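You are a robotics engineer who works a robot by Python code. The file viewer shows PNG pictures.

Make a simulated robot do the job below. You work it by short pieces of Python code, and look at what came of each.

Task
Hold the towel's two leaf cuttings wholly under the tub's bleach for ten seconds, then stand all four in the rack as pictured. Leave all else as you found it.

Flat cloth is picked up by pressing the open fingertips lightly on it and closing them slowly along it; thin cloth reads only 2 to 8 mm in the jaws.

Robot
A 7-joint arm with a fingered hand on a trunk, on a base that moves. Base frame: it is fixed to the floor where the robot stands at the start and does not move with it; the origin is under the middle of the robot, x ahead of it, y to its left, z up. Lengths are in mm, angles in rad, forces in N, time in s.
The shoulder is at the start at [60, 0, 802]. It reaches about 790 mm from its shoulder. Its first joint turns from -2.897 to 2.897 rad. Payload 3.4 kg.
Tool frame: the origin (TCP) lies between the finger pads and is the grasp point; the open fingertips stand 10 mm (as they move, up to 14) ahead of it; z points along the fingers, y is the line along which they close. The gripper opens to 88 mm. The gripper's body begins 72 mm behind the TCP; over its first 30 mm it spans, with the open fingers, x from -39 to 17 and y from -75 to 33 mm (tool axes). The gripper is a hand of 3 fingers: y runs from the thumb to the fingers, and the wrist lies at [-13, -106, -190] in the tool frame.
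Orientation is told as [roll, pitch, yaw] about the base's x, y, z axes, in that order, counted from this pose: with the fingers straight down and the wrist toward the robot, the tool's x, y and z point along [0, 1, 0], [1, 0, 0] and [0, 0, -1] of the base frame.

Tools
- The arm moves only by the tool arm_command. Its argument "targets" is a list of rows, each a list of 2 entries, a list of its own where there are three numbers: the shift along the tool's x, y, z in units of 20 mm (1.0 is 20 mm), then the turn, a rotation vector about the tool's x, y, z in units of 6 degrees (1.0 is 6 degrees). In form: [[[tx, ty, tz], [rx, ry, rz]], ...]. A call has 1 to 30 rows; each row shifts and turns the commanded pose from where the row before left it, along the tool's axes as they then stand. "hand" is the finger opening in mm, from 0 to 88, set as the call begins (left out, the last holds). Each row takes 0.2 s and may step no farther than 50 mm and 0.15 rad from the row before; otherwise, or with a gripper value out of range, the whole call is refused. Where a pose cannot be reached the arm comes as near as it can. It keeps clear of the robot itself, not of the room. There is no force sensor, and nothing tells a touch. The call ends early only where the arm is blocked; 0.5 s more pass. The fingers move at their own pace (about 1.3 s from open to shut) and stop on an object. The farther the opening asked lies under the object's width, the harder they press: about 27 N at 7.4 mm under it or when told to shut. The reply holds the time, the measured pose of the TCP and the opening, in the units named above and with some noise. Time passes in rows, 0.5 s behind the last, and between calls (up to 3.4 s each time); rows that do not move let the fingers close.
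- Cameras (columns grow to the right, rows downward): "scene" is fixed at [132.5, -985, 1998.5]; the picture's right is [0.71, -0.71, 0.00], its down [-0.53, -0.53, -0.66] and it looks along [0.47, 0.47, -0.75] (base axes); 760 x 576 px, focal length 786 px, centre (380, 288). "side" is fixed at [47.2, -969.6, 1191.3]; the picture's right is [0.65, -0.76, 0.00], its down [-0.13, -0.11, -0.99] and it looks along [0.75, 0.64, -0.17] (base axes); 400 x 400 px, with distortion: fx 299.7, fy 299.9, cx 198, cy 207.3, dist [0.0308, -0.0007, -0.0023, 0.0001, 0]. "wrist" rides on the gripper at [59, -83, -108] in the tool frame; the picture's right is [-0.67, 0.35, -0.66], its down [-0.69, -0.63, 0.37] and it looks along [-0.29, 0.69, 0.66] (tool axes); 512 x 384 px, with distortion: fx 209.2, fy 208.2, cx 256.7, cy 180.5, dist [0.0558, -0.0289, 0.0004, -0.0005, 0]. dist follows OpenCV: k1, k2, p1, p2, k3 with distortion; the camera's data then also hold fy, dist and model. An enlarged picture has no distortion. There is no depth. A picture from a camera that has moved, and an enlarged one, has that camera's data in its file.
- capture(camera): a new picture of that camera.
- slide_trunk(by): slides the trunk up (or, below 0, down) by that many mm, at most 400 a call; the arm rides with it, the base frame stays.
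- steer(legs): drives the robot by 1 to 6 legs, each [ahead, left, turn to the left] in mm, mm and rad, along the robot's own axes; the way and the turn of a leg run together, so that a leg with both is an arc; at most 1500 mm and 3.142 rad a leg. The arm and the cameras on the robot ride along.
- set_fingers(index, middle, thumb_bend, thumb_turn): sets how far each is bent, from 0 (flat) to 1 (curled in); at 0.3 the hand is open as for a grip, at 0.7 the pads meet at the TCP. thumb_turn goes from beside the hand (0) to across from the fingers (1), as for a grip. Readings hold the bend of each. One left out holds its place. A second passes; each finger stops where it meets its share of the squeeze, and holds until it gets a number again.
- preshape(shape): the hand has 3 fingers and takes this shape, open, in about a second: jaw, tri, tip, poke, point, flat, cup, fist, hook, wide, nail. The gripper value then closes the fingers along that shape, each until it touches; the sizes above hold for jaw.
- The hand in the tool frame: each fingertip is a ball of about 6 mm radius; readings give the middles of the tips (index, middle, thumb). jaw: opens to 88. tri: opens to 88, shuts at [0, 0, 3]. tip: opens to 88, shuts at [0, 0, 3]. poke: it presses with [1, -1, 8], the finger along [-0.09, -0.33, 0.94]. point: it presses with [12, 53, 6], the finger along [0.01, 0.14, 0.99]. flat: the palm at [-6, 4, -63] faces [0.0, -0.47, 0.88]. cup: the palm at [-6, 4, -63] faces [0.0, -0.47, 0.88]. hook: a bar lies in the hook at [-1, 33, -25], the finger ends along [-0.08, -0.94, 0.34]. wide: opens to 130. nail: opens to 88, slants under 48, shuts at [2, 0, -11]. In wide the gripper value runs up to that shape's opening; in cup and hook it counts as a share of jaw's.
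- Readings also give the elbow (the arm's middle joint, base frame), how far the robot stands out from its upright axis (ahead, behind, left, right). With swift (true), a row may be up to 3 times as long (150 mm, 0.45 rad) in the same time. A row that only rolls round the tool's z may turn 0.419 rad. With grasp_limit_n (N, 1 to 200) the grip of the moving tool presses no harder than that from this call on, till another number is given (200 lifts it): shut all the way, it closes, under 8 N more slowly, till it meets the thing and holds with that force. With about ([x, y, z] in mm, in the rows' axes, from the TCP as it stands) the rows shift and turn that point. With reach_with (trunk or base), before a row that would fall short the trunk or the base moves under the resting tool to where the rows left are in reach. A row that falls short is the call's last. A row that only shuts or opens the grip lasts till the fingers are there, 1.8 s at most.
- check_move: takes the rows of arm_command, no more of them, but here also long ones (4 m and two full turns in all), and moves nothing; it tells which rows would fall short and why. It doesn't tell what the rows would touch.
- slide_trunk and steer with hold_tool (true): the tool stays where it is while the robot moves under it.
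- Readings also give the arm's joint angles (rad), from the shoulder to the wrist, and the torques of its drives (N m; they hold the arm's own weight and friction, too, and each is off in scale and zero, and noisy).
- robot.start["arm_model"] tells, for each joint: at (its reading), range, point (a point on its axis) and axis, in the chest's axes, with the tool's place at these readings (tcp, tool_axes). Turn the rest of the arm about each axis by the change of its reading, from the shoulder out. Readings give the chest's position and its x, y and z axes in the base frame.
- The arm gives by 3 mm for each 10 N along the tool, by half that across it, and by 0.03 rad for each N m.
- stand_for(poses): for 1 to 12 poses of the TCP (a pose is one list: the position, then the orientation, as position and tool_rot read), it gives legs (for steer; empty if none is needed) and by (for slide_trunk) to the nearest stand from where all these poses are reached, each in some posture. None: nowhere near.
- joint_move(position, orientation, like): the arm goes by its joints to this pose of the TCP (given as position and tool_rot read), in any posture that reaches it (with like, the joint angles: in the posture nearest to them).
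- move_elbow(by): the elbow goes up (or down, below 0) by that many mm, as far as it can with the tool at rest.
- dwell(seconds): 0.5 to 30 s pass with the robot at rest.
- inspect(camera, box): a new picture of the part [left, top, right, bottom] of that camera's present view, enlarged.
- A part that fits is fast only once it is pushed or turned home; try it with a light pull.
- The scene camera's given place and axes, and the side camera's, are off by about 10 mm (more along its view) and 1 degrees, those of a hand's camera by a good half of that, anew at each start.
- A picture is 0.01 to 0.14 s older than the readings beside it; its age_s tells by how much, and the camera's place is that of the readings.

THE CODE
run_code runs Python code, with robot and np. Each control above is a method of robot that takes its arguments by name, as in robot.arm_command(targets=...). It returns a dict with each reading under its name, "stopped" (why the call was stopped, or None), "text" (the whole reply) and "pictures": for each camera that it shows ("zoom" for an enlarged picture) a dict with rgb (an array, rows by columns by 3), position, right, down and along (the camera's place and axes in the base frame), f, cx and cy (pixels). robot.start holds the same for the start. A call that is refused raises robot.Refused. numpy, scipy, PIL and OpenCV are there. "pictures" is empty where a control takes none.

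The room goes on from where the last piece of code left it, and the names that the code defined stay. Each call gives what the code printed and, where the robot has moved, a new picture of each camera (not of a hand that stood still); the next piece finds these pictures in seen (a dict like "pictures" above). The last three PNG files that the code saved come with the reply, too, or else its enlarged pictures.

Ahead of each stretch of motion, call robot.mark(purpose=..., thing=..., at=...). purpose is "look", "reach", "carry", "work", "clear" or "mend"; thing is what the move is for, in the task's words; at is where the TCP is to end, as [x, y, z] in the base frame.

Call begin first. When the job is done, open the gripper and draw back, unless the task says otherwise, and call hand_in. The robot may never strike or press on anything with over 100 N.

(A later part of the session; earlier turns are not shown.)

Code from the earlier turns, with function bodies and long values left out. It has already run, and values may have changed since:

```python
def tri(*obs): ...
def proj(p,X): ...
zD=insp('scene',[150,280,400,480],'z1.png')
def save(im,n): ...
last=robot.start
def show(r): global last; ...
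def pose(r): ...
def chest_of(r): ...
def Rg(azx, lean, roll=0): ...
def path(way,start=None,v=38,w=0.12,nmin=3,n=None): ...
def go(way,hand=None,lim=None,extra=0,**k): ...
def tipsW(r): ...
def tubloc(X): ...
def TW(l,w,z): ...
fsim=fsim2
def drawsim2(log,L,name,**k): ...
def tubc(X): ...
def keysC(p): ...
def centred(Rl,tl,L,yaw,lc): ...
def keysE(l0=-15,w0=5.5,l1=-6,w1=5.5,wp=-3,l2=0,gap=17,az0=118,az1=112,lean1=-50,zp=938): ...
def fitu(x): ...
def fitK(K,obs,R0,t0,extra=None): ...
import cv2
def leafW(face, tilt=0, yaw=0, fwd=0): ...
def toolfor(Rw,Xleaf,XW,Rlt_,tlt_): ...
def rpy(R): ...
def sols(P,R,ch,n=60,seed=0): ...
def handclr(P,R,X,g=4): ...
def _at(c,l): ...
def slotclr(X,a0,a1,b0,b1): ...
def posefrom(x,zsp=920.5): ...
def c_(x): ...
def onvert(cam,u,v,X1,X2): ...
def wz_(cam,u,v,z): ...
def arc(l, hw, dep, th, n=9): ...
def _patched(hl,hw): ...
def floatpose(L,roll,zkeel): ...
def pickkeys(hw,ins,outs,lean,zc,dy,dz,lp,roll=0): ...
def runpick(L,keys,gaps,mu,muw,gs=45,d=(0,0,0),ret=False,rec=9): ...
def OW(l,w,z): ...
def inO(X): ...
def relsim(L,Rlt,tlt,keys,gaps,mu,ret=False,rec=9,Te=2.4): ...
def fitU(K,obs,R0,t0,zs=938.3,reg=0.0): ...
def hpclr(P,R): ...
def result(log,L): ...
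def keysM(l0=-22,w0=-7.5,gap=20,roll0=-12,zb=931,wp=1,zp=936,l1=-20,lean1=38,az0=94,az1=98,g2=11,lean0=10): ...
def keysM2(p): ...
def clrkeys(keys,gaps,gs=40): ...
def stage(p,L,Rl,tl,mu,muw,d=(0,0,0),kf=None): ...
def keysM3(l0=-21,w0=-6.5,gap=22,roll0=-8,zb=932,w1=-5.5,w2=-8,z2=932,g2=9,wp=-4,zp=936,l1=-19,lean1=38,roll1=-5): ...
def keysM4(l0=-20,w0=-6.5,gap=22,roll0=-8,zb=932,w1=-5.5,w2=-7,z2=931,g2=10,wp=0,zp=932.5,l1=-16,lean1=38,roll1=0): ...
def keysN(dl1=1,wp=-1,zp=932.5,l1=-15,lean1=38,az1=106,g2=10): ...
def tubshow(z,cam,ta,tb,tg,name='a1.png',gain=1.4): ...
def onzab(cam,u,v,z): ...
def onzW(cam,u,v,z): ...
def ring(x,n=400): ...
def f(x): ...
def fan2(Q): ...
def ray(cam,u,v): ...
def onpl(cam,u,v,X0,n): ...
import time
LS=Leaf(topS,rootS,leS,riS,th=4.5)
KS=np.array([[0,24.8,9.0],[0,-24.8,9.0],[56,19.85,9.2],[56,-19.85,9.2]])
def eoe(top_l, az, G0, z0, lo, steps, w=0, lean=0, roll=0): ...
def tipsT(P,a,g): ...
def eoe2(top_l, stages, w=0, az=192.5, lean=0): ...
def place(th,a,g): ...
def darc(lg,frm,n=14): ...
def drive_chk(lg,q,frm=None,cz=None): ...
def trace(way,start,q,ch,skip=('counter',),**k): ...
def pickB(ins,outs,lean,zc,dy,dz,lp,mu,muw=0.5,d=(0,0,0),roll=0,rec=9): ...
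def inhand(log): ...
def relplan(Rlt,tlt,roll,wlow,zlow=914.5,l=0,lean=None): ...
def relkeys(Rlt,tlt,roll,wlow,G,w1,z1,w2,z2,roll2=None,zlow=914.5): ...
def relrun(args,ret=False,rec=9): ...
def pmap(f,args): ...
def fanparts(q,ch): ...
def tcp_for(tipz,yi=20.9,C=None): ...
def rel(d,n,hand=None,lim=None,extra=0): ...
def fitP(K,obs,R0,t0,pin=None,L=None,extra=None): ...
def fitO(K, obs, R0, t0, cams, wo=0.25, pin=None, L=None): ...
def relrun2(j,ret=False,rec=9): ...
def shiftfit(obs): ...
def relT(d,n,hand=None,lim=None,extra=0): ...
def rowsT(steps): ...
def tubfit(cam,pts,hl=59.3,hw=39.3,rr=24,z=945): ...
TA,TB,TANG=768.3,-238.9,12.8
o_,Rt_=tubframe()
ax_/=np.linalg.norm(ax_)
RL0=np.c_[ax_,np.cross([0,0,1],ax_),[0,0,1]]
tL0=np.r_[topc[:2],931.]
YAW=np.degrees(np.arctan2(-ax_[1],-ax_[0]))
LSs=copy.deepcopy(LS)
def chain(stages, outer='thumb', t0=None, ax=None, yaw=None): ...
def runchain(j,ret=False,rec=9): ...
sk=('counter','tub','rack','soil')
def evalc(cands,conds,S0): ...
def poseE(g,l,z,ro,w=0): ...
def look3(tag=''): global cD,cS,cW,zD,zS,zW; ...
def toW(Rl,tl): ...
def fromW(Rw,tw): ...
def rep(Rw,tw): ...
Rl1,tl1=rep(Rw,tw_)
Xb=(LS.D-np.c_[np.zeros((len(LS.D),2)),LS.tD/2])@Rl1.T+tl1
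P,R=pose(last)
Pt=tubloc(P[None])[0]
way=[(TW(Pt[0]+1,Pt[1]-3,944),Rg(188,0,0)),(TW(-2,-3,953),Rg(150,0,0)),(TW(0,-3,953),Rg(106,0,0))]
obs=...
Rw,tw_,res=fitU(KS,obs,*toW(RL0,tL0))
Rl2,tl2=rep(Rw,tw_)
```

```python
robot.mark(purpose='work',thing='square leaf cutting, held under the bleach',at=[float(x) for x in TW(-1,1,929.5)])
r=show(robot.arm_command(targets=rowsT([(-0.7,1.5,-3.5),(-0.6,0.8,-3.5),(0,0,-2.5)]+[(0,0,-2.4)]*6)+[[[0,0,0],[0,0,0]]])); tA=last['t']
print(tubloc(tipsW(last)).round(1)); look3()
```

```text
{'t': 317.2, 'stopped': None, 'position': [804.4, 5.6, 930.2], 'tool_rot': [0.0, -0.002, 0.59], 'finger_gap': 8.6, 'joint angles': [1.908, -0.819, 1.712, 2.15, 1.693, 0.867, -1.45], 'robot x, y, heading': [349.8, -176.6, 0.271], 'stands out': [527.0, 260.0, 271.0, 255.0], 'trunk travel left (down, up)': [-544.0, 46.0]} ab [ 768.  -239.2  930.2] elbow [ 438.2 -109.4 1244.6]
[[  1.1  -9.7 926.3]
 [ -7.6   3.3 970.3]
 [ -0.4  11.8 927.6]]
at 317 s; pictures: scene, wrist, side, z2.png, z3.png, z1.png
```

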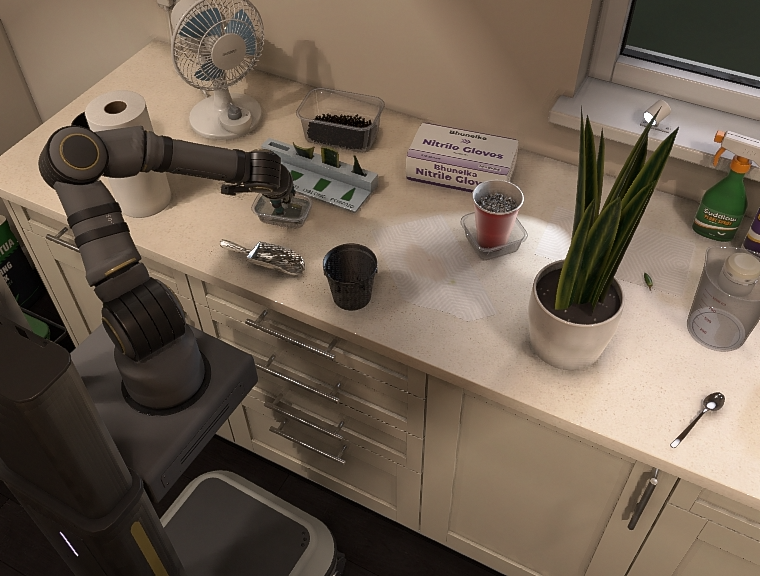

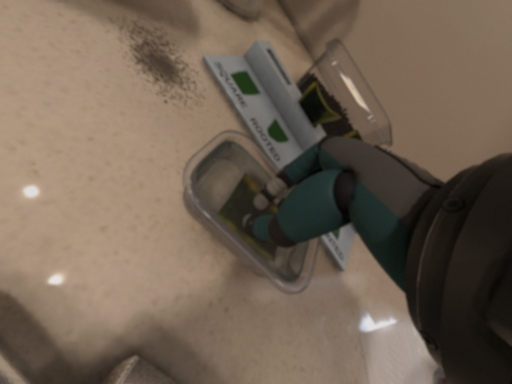

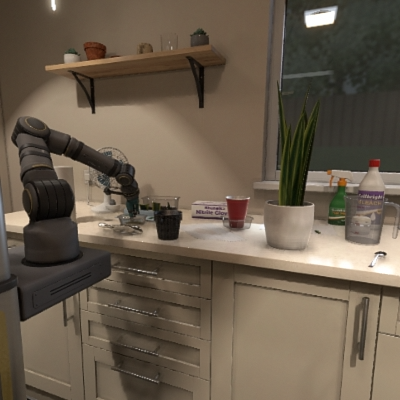

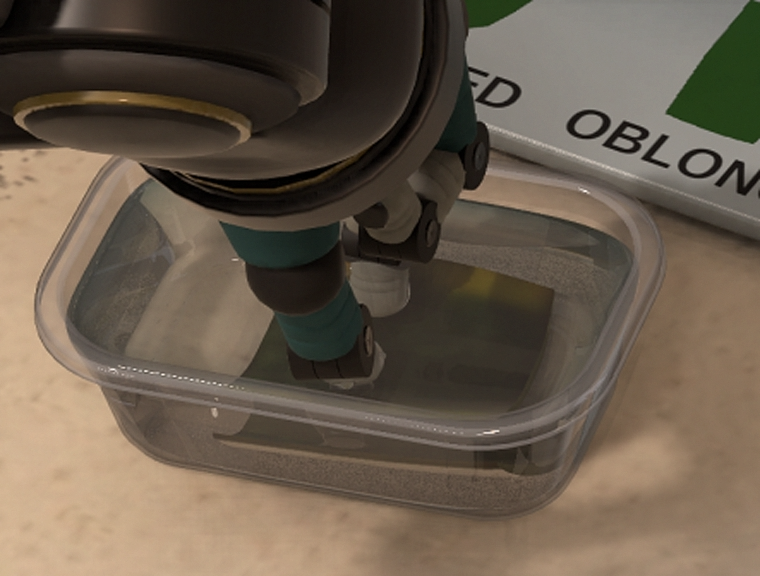

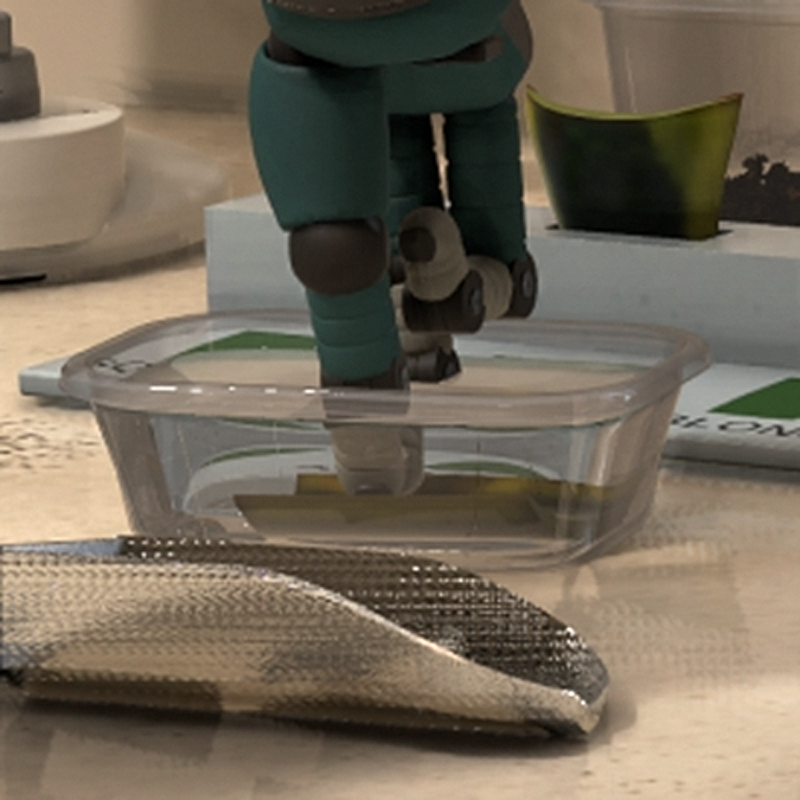

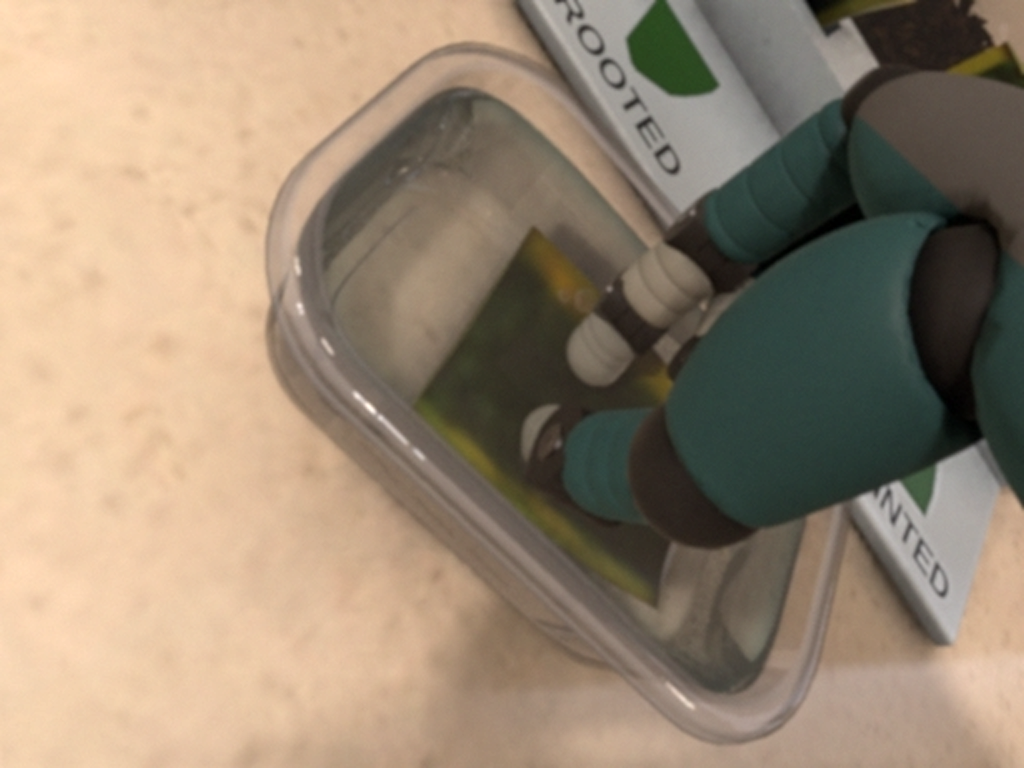

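```python
r=show(robot.dwell(seconds=11)); print(last['t']-tA); look3()
```

```text
{'t': 328.3, 'stopped': None, 'position': [804.4, 5.6, 930.2], 'tool_rot': [0.0, -0.002, 0.588], 'finger_gap': 8.6, 'joint angles': [1.908, -0.819, 1.712, 2.15, 1.693, 0.867, -1.45], 'robot x, y, heading': [349.8, -176.6, 0.271], 'stands out': [527.0, 260.0, 271.0, 255.0], 'trunk travel left (down, up)': [-544.0, 46.0]} ab [ 768.  -239.2  930.2] elbow [ 438.2 -109.4 1244.6]
11.100000000000023
at 328 s; pictures: scene, wrist, side, z2.png, z3.png, z1.png
```

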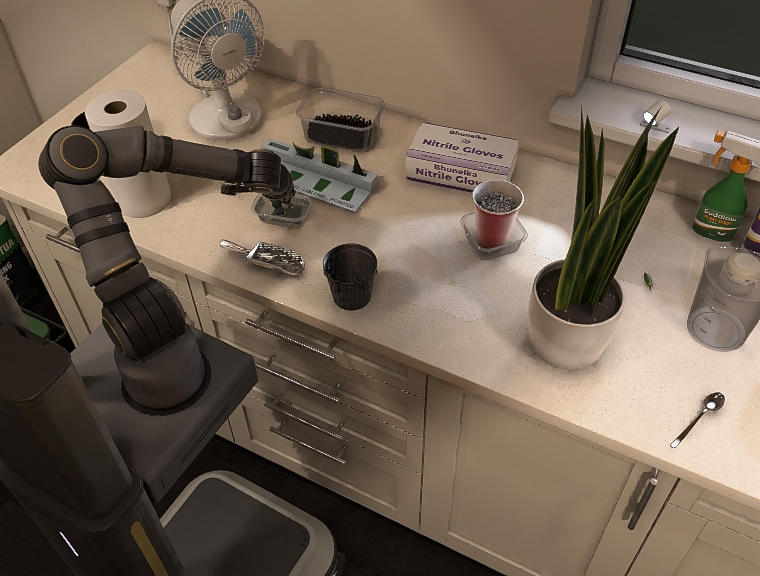

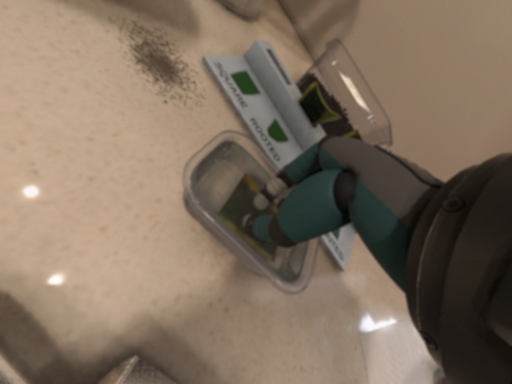

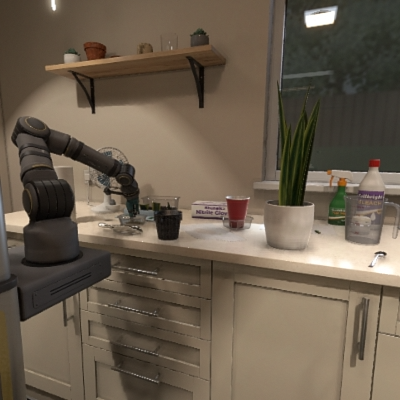

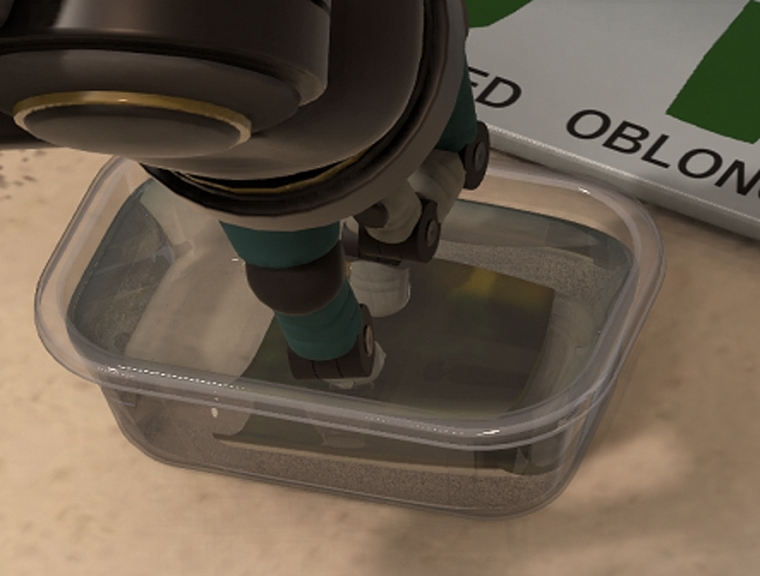

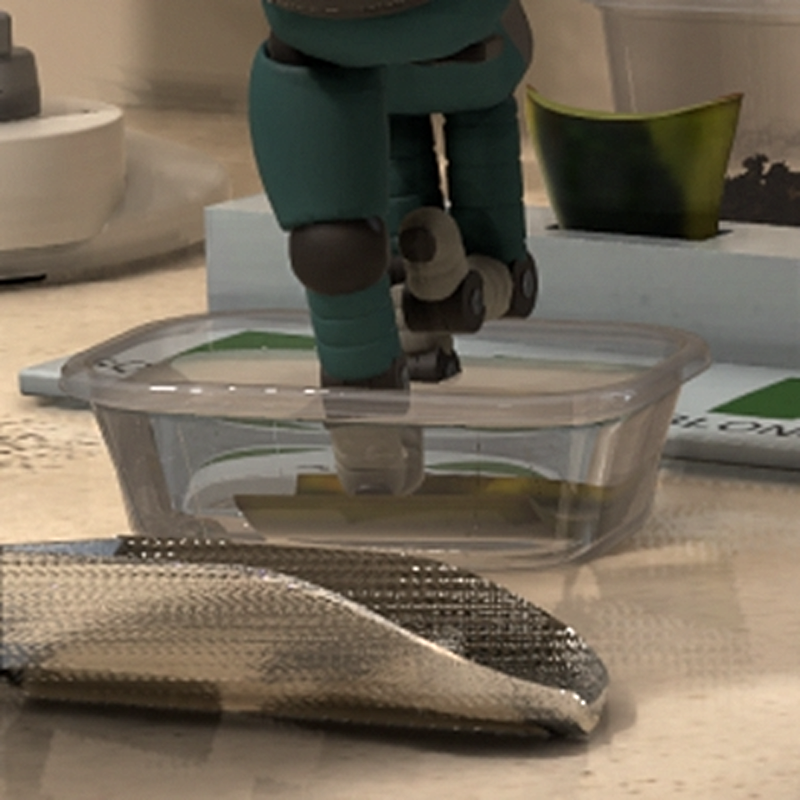

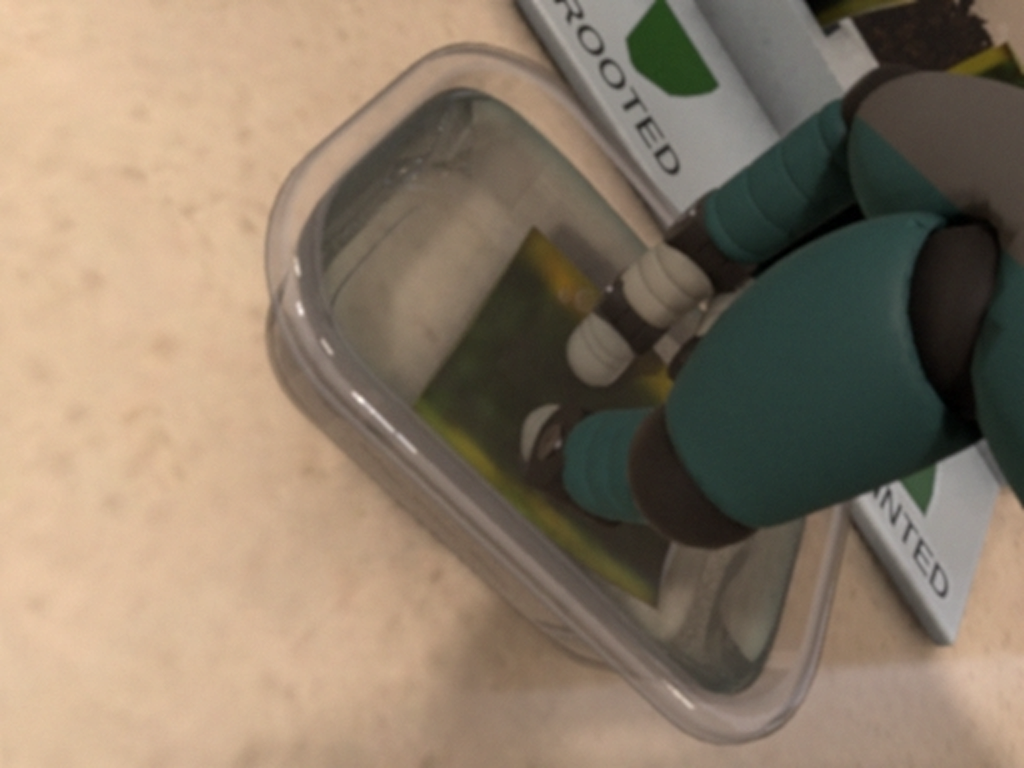

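```python
obs=[(2,cS,554,288,1),(0,cW,534,226,1),(1,cW,414,408,.7),(3,cW,656,607,1)]
Rw_,tw2,res=fitU(KS,obs,*toW(Rl2,tl2-[0,0,16]),reg=3); print(res); Rl3,tl3=rep(Rw_,tw2)
def setleaf(Rl,tl):
    global RL0,tL0,ax_,YAW
    ax_=Rl[:,0].copy(); ax_[2]=0; ax_/=np.linalg.norm(ax_); RL0=np.c_[ax_,np.cross([0,0,1],ax_),[0,0,1]]; tL0=np.r_[(tl+Rl@[0,0,4])[:2],931.]; YAW=np.degrees(np.arctan2(-ax_[1],-ax_[0])); print(YAW,tL0)
setleaf(Rl3,tl3)
conds=[(LS,0.02,(0,0,0)),(LS,0.06,(0,1.5,0)),(LSs,0.03,(0,-1.5,0)),(LS,0.05,(2,-2,1.5)),(LS,0.1,(-2,2,-1.5)),(LS,0.9,(0,1,0))]
S0=[(38,37,931,9,1.0,1.2)]
cands={'f2':[(20,34,935,20,0.5,0.4),(-6,32,945,14,0.4,0.3),(-6,32,985,4,0.5,0.0)],
       'g':[(22,36,935,20,0.5,0.4),(11,36,944,20,0.4,0.4),(-6,36,950,10,0.4,0.2),(-6,36,985,4,0.5,0.0)]}
t0=time.time(); evalc(cands,conds,S0); print(time.time()-t0)
log=runchain((S0+cands['g'],'index',LS,0.05,np.array([0,1.5,0])),True,0.3); drawsim2(log,LS,'a1.png',ax=(0,2),s=2.0); drawsim2(log,LS,'a2.png',ax=(1,2),s=2.0)
```

```text
[-0.6 -0.4 -0.5  0.5  0.2  0.4 -1.1 -0.1 -0.5  0.8  0.3  0.5 -0.2 -0.  -0.1]
corners [[22.9, -24.4, 922.9], [21.6, 25.1, 924.3], [-33.2, -21.0, 926.1], [-34.2, 18.7, 927.3]] n [ 0.1 -0.   1. ] l [-1.  -0.   0.1]
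tips tub [[-0.9, -9.4, 926.6], [-2.4, 12.1, 927.9]] leaf [[23.5, 9.1, 11.1], [24.5, -12.6, 11.7]]
1.5524641169382873 [ 22.    0.5 931. ]
f2 [('N', [10.0, 0.3], 0.08, 0.1), ('N', [9.7, -1.3], 0.07, 0.1), ('N', [10.1, 1.1], 0.05, 0.1), ('N', [8.6, 1.8], 0.1, -0.8), ('Y', [24.1, -2.3], 0.07, 1.0), ('Y', [12.0, -1.3], 0.26, 0.1)]
g [('N', [13.9, 3.8], 0.04, 0.1), ('Y', [13.5, -2.4], 0.31, 0.1), ('N', [13.6, 2.7], 0.03, 0.1), ('N', [26.2, 1.4], 0.85, -0.8), ('Y', [24.1, -7.0], 0.12, 1.0), ('Y', [12.3, -1.4], 0.3, 0.1)]
56.719313859939575
at 328 s; pictures: a1.png, a2.png
```

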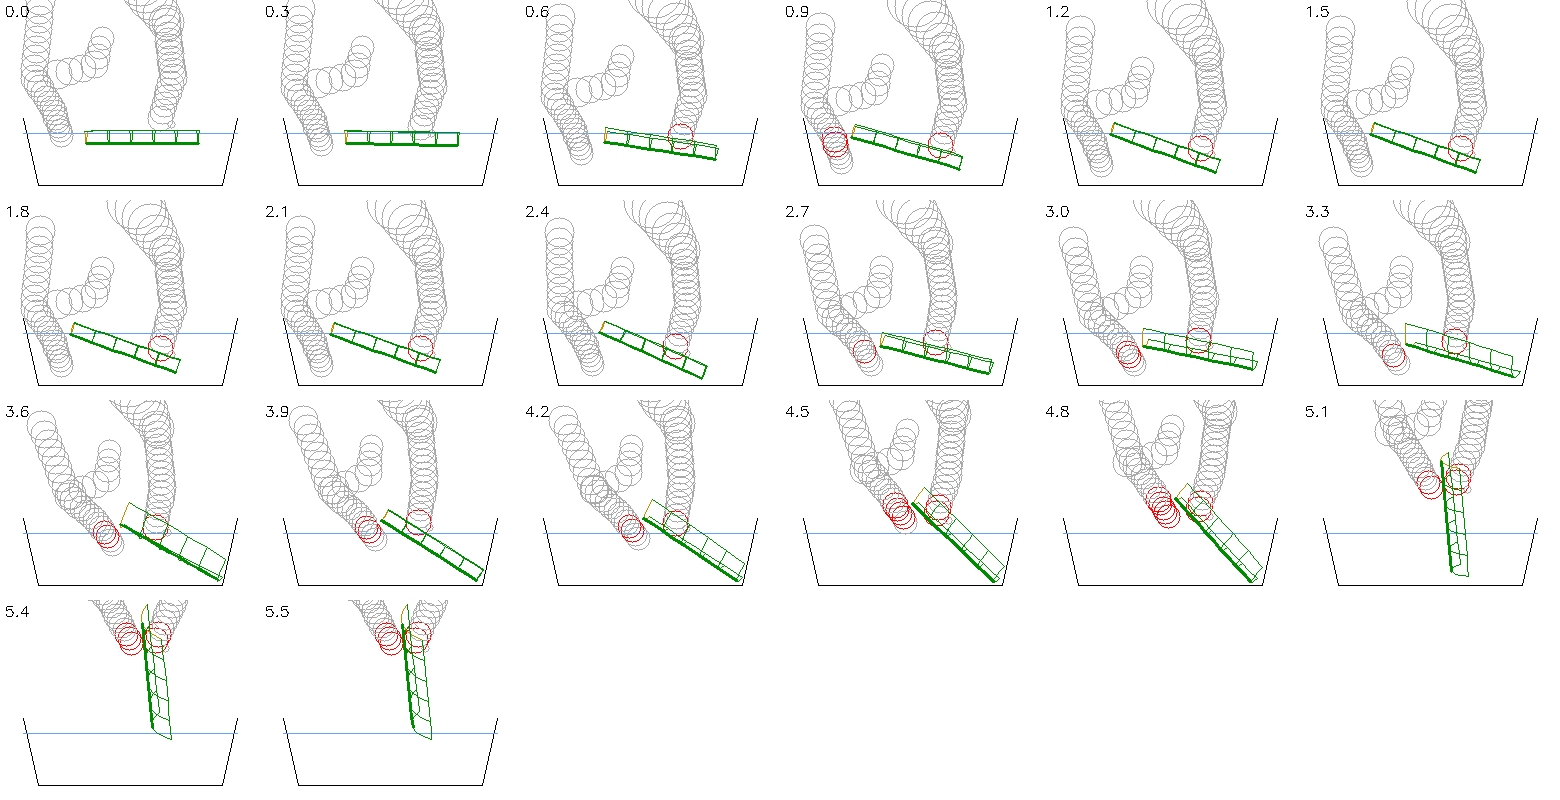

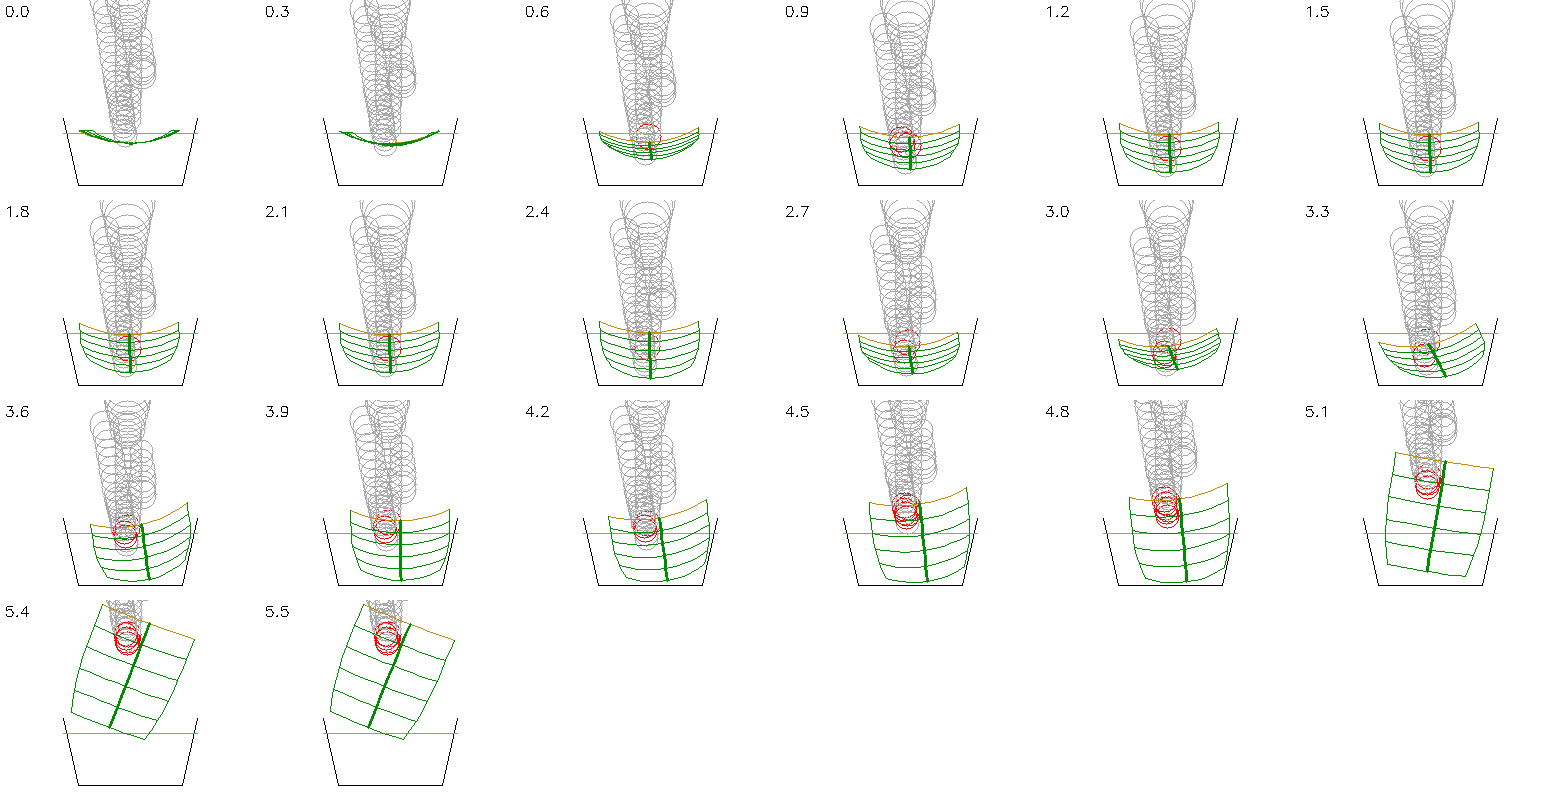

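```python
AZE=TANG+YAW+180
for g,l,z,ro in [(37,40,932,8),(37,40,932,11),(36,39.5,932.5,12),(37,40,941.5,11)]:
    Pw,Rw=poseE(g,l,z,ro); Pt=tubloc(Pw[None])[0]; Rl_=Rt_.T@Rw; S=fsim(g,g); C=Pt+S[:,:3]@Rl_.T; d=tubc(C)-S[:,3]
    print(g,l,z,ro,'thumb',C[0].round(1),'index',C[24].round(1),'clr thumb %.1f index tip %.1f shaft %.1f'%(d[:24].min(),d[24],d[30:47].min()))
PE,RE=poseE(37,40,957,10)
P,R=pose(last); Pt=tubloc(P[None])[0]
way=[(TW(Pt[0],Pt[1],946),Rg(108,0,0)),(TW(2,1,962),Rg(140,0,3)),(PE,RE)]
rows,out=path(way,w=0.135,v=10); print(len(rows))
for k,(p_,r_) in enumerate(out):
    g=min(37,9+(k+1)*0.2*60); S=fsim(g,g); C=tubloc(p_+S[:,:3]@r_.T); print(k,round(g),(tubc(C)-S[:,3]).min().round(1),tubloc(p_[None])[0].round())
```

```text
37 40 932 8 thumb [-18.   -0.6 932. ] index [ 30.4   0.7 924.4] clr thumb 12.9 index tip 5.9 shaft 4.7
37 40 932 11 thumb [-18.   -0.6 932. ] index [ 29.9   0.7 921.9] clr thumb 12.9 index tip 3.4 shaft 2.2
36 39.5 932.5 12 thumb [-17.5  -0.6 932.5] index [ 29.2   0.7 921.7] clr thumb 13.4 index tip 3.2 shaft 2.1
37 40 941.5 11 thumb [-18.   -0.6 941.5] index [ 29.9   0.7 931.4] clr thumb 22.4 index tip 12.9 shaft 7.7
15
0 21 0.5 [ -0.   0. 935.]
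1 33 -0.0 [ -0.   0. 943.]
2 37 1.1 [ -0.   0. 949.]
3 37 3.0 [  0.   1. 955.]
4 37 6.8 [  1.   1. 959.]
5 37 10.2 [  2.   1. 961.]
6 37 12.3 [  2.   1. 962.]
7 37 14.5 [  3.   1. 962.]
8 37 16.6 [  3.   1. 962.]
9 37 18.6 [  4.   1. 961.]
10 37 20.7 [  5.   0. 961.]
11 37 19.9 [  5.   0. 959.]
12 37 18.0 [  6.   0. 958.]
13 37 16.8 [  6.   0. 956.]
14 37 16.3 [  7.   0. 955.]
at 328 s; pictures: none, as the robot has not moved
```

```python
robot.mark(purpose='reach',thing='square leaf cutting in the tub, by its top end',at=[float(x) for x in poseE(37,40,932,10)[0]])
way=[(TW(Pt[0],Pt[1],945),Rg(110,0,0)),(TW(2,1,960),Rg(150,0,3))]
r=go(way,w=0.135,v=7); print(tubloc(tipsW(last)).round(1)); look3()
```

```text
{'t': 330.6, 'stopped': None, 'position': [802.3, 6.0, 959.2], 'tool_rot': [-0.001, 0.052, 1.354], 'finger_gap': 8.6, 'joint angles': [2.244, -0.775, 1.855, 1.838, 1.414, 1.344, -1.932], 'robot x, y, heading': [349.8, -176.6, 0.271], 'stands out': [522.0, 260.0, 271.0, 255.0], 'trunk travel left (down, up)': [-544.0, 46.0]} ab [ 766.1 -238.2  959.2] elbow [ 486.1 -158.3 1252.1]
miss [-0.7 -1.  -0.8] [ 0.  -0.1 -0.1] tips [[0.8, 10.1, 3.9], [-7.2, -3.3, -40.1], [0.5, -11.5, 2.6]] [0.65, 0.93, 0.66, 1.0]
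[[  8.9  -4.2 954.8]
 [ -4.6  -2.5 999.4]
 [ -7.   10.2 957.2]]
at 331 s; pictures: scene, wrist, side, z2.png, z3.png, z1.png
```

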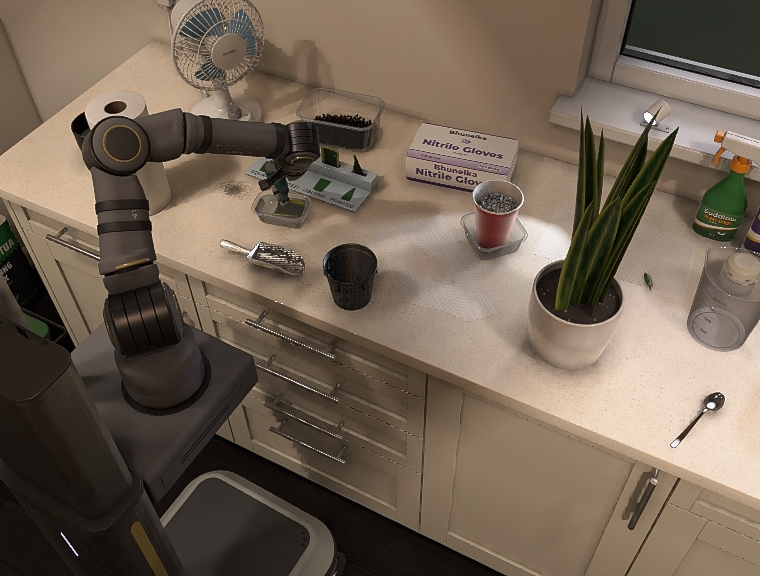

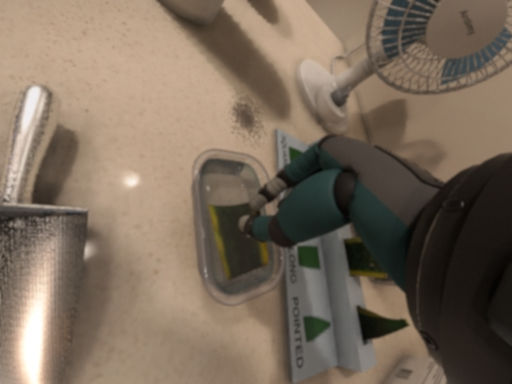

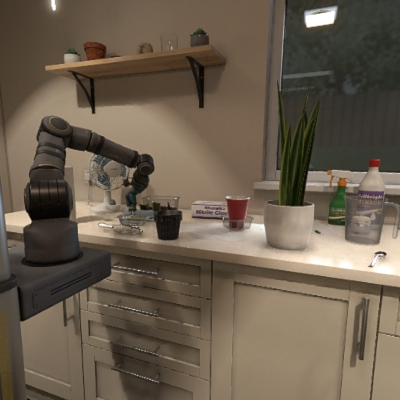

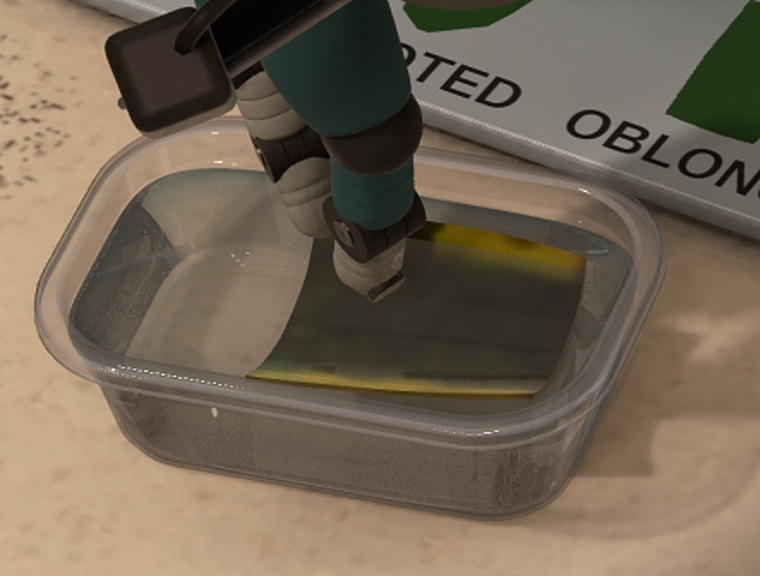

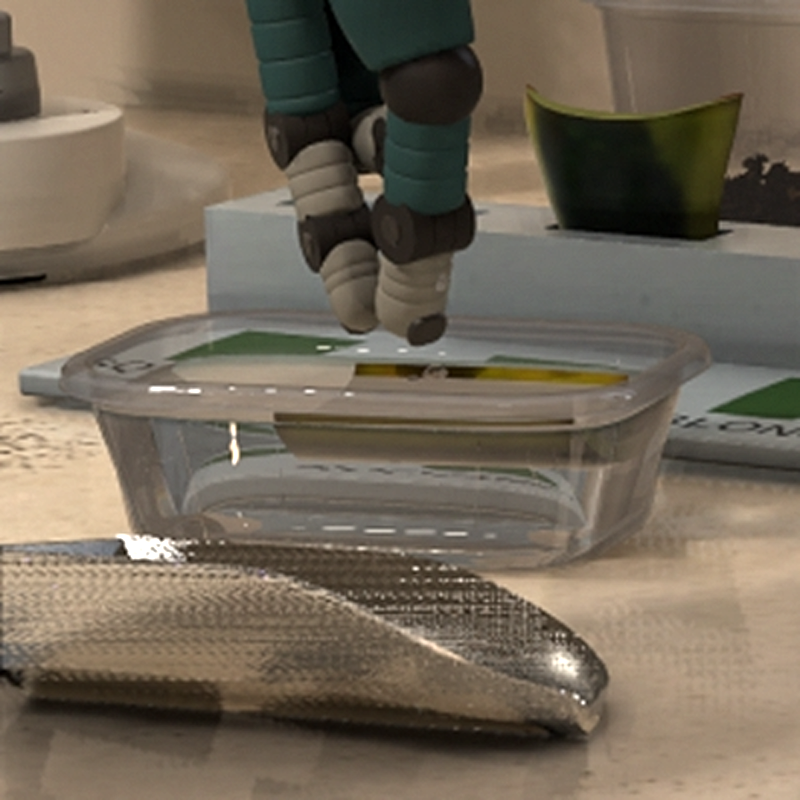

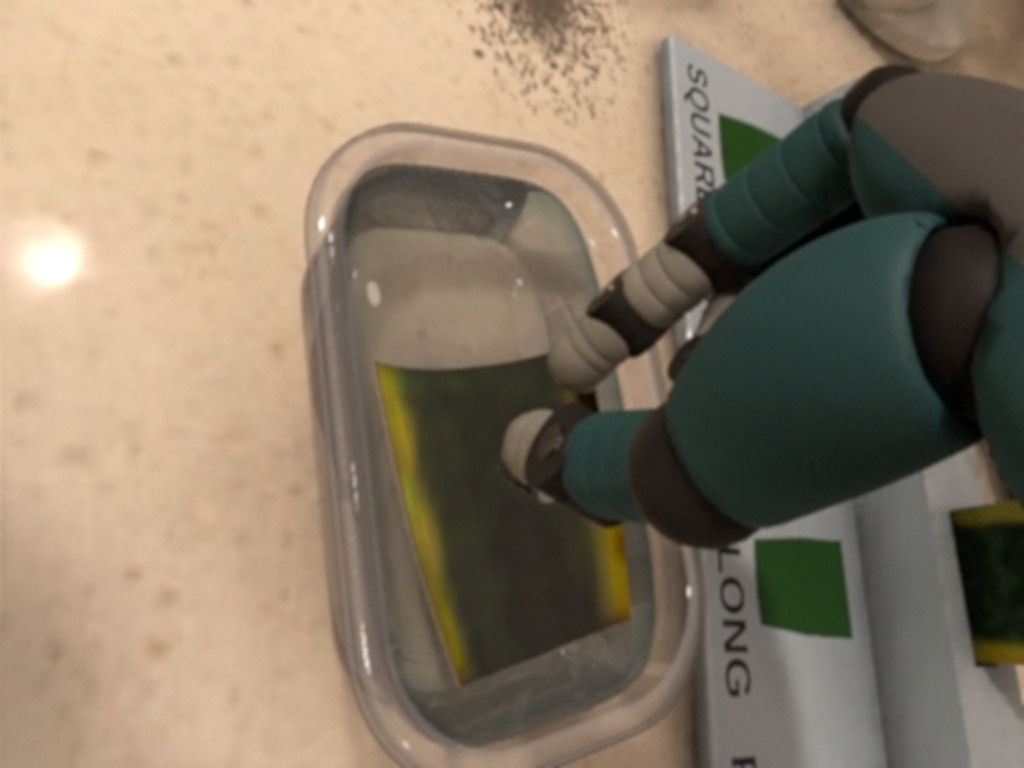

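```python
obs=[(2,cS,586,255,1),(3,cS,535,398,1),(1,cS,245,377,1),(0,cD,355,365,1),(2,cD,627,376,1),(1,cD,275,414,1),(2,cW,630,620,.7),(1,cW,376,362,.7),(3,cW,460,684,.7)]
Rw,tw_,res=fitU(KS,obs,*toW(RL0,tL0)); print(res); Rl4,tl4=rep(Rw,tw_); setleaf(Rl4,tl4); AZE=TANG+YAW+180
conds=[(LS,0.1,(0,0,0)),(LS,0.15,(0,1.5,0)),(LSs,0.3,(0,-1.5,0)),(LS,0.12,(2,-2,1.5)),(LS,0.6,(-2,2,-1.5)),(LS,0.95,(0,1,0))]
S0=[(37,40,932,11,1.0,1.0)]
cands={'h':[(22,34,935,20,0.5,0.4),(11,32,943,20,0.4,0.4),(-6,31,949,10,0.4,0.2),(-6,31,985,4,0.5,0.0)],
       'i':[(22,32,934,20,0.5,0.4),(11,29,941,20,0.4,0.4),(-6,28,947,10,0.4,0.2),(-6,28,985,4,0.5,0.0)],
       'j':[(20,31,934,20,0.5,0.4),(-6,27,944,14,0.4,0.3),(-6,27,985,4,0.5,0.0)]}
t0=time.time(); evalc(cands,conds,S0); print(time.time()-t0)
```

```text
[-0.4 -0.  -0.3 -0.1  0.5  0.4  0.2 -0.1  0.   0.1  0.   0.4 -0.1  0.  -0.2 -0.1  0.  -0.4 -0.  -0.1 -0.   0.3 -0.2 -0.   0.3 -0.3  0.1  0.  -0.   0. ]
corners [[16.4, -23.7, 940.1], [12.8, 25.7, 939.5], [-39.8, -22.9, 939.8], [-42.7, 16.7, 939.3]] n [-0.  0.  1.] l [-1.  -0.1 -0. ]
tips tub [[6.9, -3.9, 955.1], [-9.0, 10.5, 957.5]] leaf [[7.9, 4.5, 24.3], [22.7, -11.1, 27.0]]
4.2188936184823245 [ 14.6   0.9 931. ]
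h [('Y', [24.1, 0.7], 0.1, 3.4), ('Y', [23.0, -1.6], 0.17, 3.4), ('Y', [15.6, 1.2], 0.32, 3.4), ('Y', [19.9, 2.2], 0.17, 4.9), ('N', [18.8, -5.2], 0.76, 1.9), ('Y', [14.0, -1.5], 0.77, 3.4)]
i [('Y', [24.2, 1.4], 0.12, 3.1), ('Y', [23.3, -1.6], 0.19, 3.1), ('Y', [16.1, 1.5], 0.36, 3.1), ('Y', [15.8, 2.3], 0.16, 4.6), ('N', [15.5, -4.5], 0.76, 1.6), ('Y', [14.7, -1.5], 0.33, 3.1)]
j [('Y', [24.2, 1.2], 0.09, 3.4), ('Y', [23.8, -1.5], 0.21, 3.4), ('Y', [15.3, 1.5], 0.31, 3.4), ('Y', [17.1, 2.3], 0.15, 4.9), ('N', [14.9, -5.1], 0.76, 1.9), ('Y', [14.2, -1.4], 0.3, 3.4)]
62.53494882583618
at 331 s; pictures: none, as the robot has not moved
```

```python
PE,RE=poseE(40,40,956,10.5); PE=PE+Rt_@np.array([2.0,0,0])
rows,out=path([(PE,RE)],w=0.135)
print([ (tubc(tubloc(p_+fsim(40,40)[:,:3]@r_.T))-fsim(40,40)[:,3]).min().round(1) for p_,r_ in out])
r=go([(PE,RE)],hand=40,w=0.135); print(tubloc(tipsW(last)).round(1)); look3()
print([[proj(c,x).round().tolist() for x in tipsW(last)[[0,2]]] for c in (cS,cD,cW)])
```

```text
[np.float64(12.0), np.float64(14.3), np.float64(17.0), np.float64(20.0), np.float64(19.5), np.float64(18.4), np.float64(17.9), np.float64(17.8)]
{'t': 332.8, 'stopped': None, 'position': [805.4, 8.9, 955.6], 'tool_rot': [-0.003, 0.185, 2.177], 'finger_gap': 39.1, 'joint angles': [2.424, -0.902, 2.007, 1.468, 1.141, 1.648, -2.428], 'robot x, y, heading': [349.8, -176.6, 0.271], 'stands out': [575.0, 260.0, 271.0, 255.0], 'trunk travel left (down, up)': [-544.0, 46.0]} ab [ 770.  -236.4  955.6] elbow [ 522.7 -165.  1221.9]
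miss [ 2.2 -0.1  1.9] [ 0.  -0.2  0. ] tips [[0.0, 25.6, 4.6], [-7.2, -3.3, -40.1], [-0.5, -27.1, 1.8]] [0.51, 0.93, 0.53, 1.0]
[[ 26.3  -0.4 946.4]
 [  6.7  -8.9 995.6]
 [-24.8  -4.7 958.8]]
[[[224.0, 250.0], [473.0, 232.0]], [[260.0, 352.0], [518.0, 295.0]], [[605.0, 309.0], [508.0, 530.0]]]
at 333 s; pictures: scene, wrist, side, z2.png, z3.png, z1.png
```

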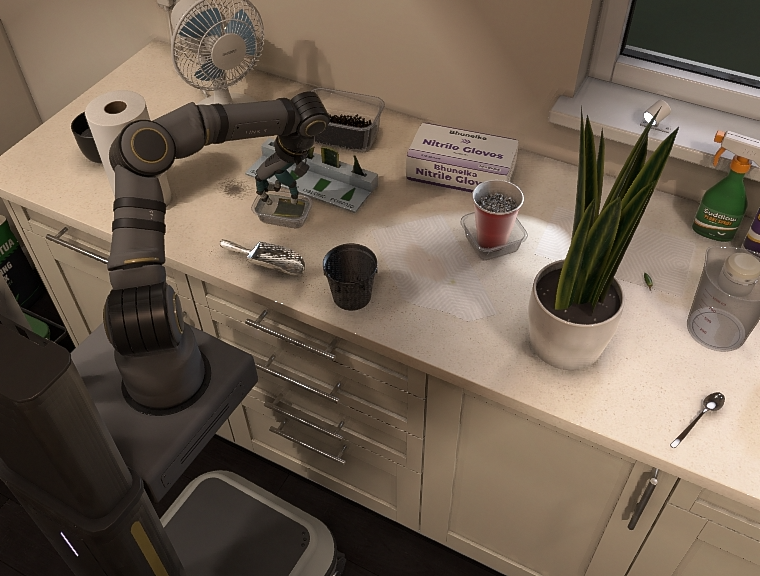

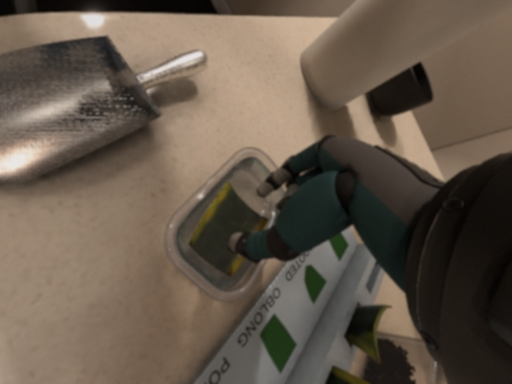

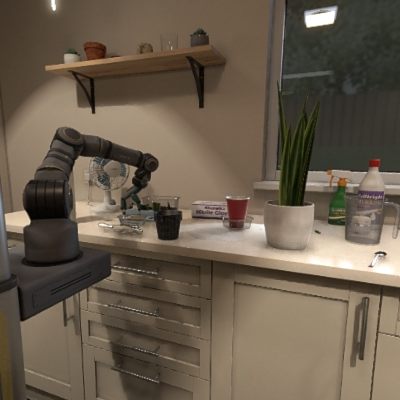

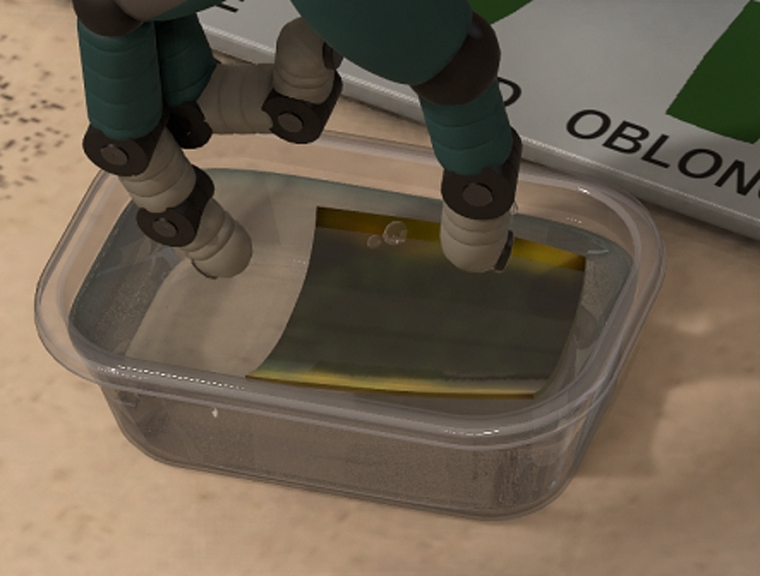

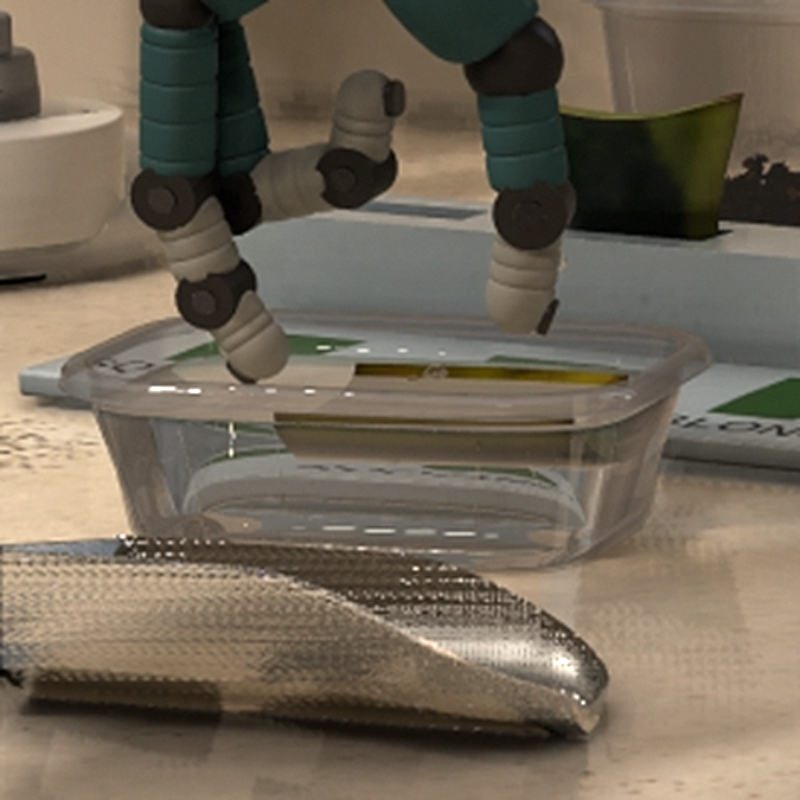

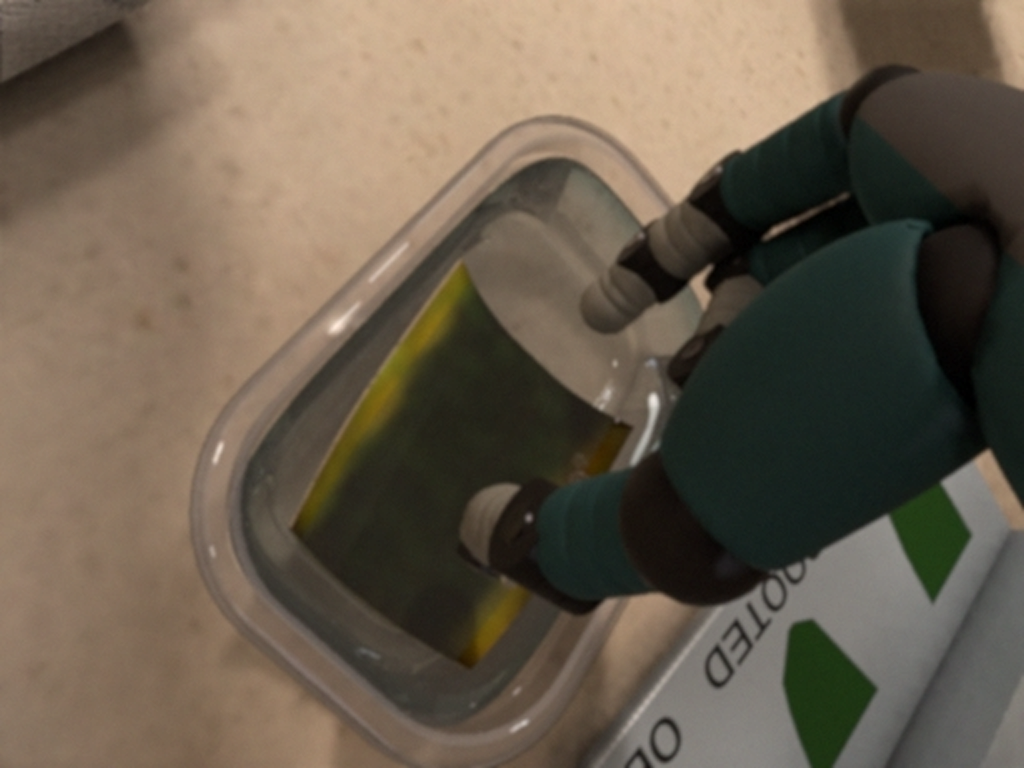

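```python
for nm,o in (('index',[(cS,223,250),(cD,259,351),(cW,606,308)]),('thumb',[(cS,472,242),(cD,517,302),(cW,494,520)])):
    X,e=tri(*o); Xt=tubloc(X[None])[0]; print(nm,Xt.round(1),'leaf',(RL0.T@(Xt-tL0)).round(1),e)
P,R=pose(last); S=fsim(40,40); C=P+S[:,:3]@R.T
im=np.clip(zD['rgb']*1.4,0,255).astype('u1').copy()
for c_,r_ in zip(C[::2],S[::2,3]):
    u=proj(cD,c_); cv2.circle(im,(int(u[0]),int(u[1])),int(r_*cD['f']/np.linalg.norm(c_-cD['position'])),(0,255,255),1)
save(im,'z3.png')
```

```text
index [ 26.5  -0.3 946.6] leaf [-11.7   2.1  15.6] [0.1, 0.0, 0.1]
thumb [-25.3  -2.3 958.1] leaf [40.1  0.3 27.1] [0.3, 0.2, 0.3]
at 333 s; pictures: z3.png
```

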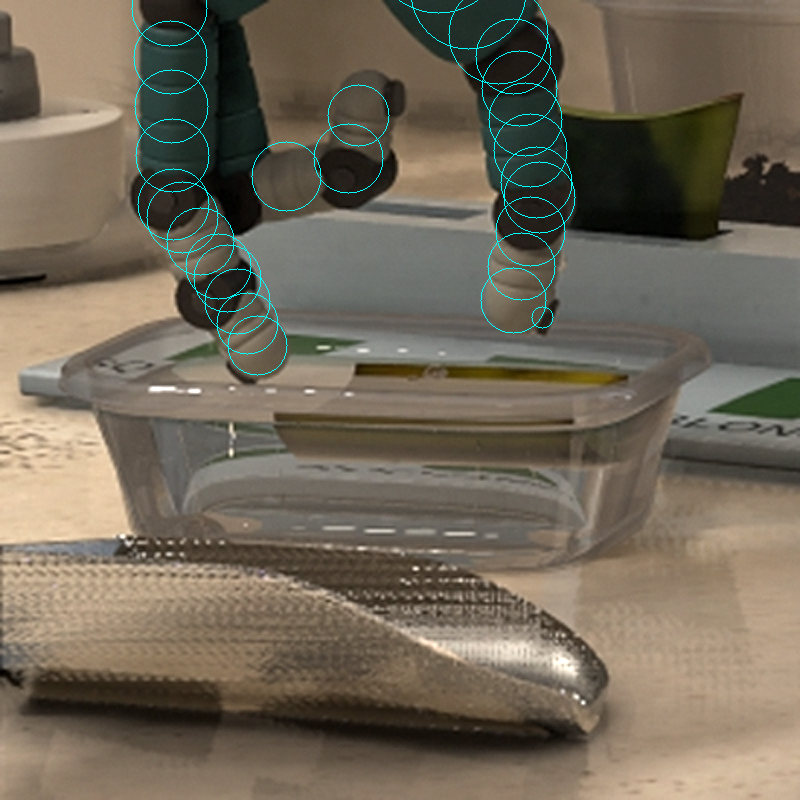

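```python
r=show(robot.arm_command(targets=rowsT([(0,0.3,-4),(0,0.3,-6),(0,0,-4.5)]+[(0,0,-2.45)]*4)+[[[0,0,0],[0,0,0]]]))
print(tubloc(tipsW(last)).round(1)); look3()
```

```text
{'t': 334.9, 'stopped': None, 'position': [803.7, 8.7, 930.3], 'tool_rot': [-0.004, 0.183, 2.173], 'finger_gap': 39.1, 'joint angles': [2.428, -0.935, 2.033, 1.499, 1.166, 1.602, -2.461], 'robot x, y, heading': [349.8, -176.6, 0.271], 'stands out': [575.0, 260.0, 271.0, 255.0], 'trunk travel left (down, up)': [-544.0, 46.0]} ab [ 768.3 -236.1  930.3] elbow [ 528.8 -167.6 1212.8]
[[ 27.    1.1 921.1]
 [  7.3  -7.4 970.4]
 [-24.1  -3.  933.5]]
at 335 s; pictures: scene, wrist, side, z2.png, z3.png, z1.png
```

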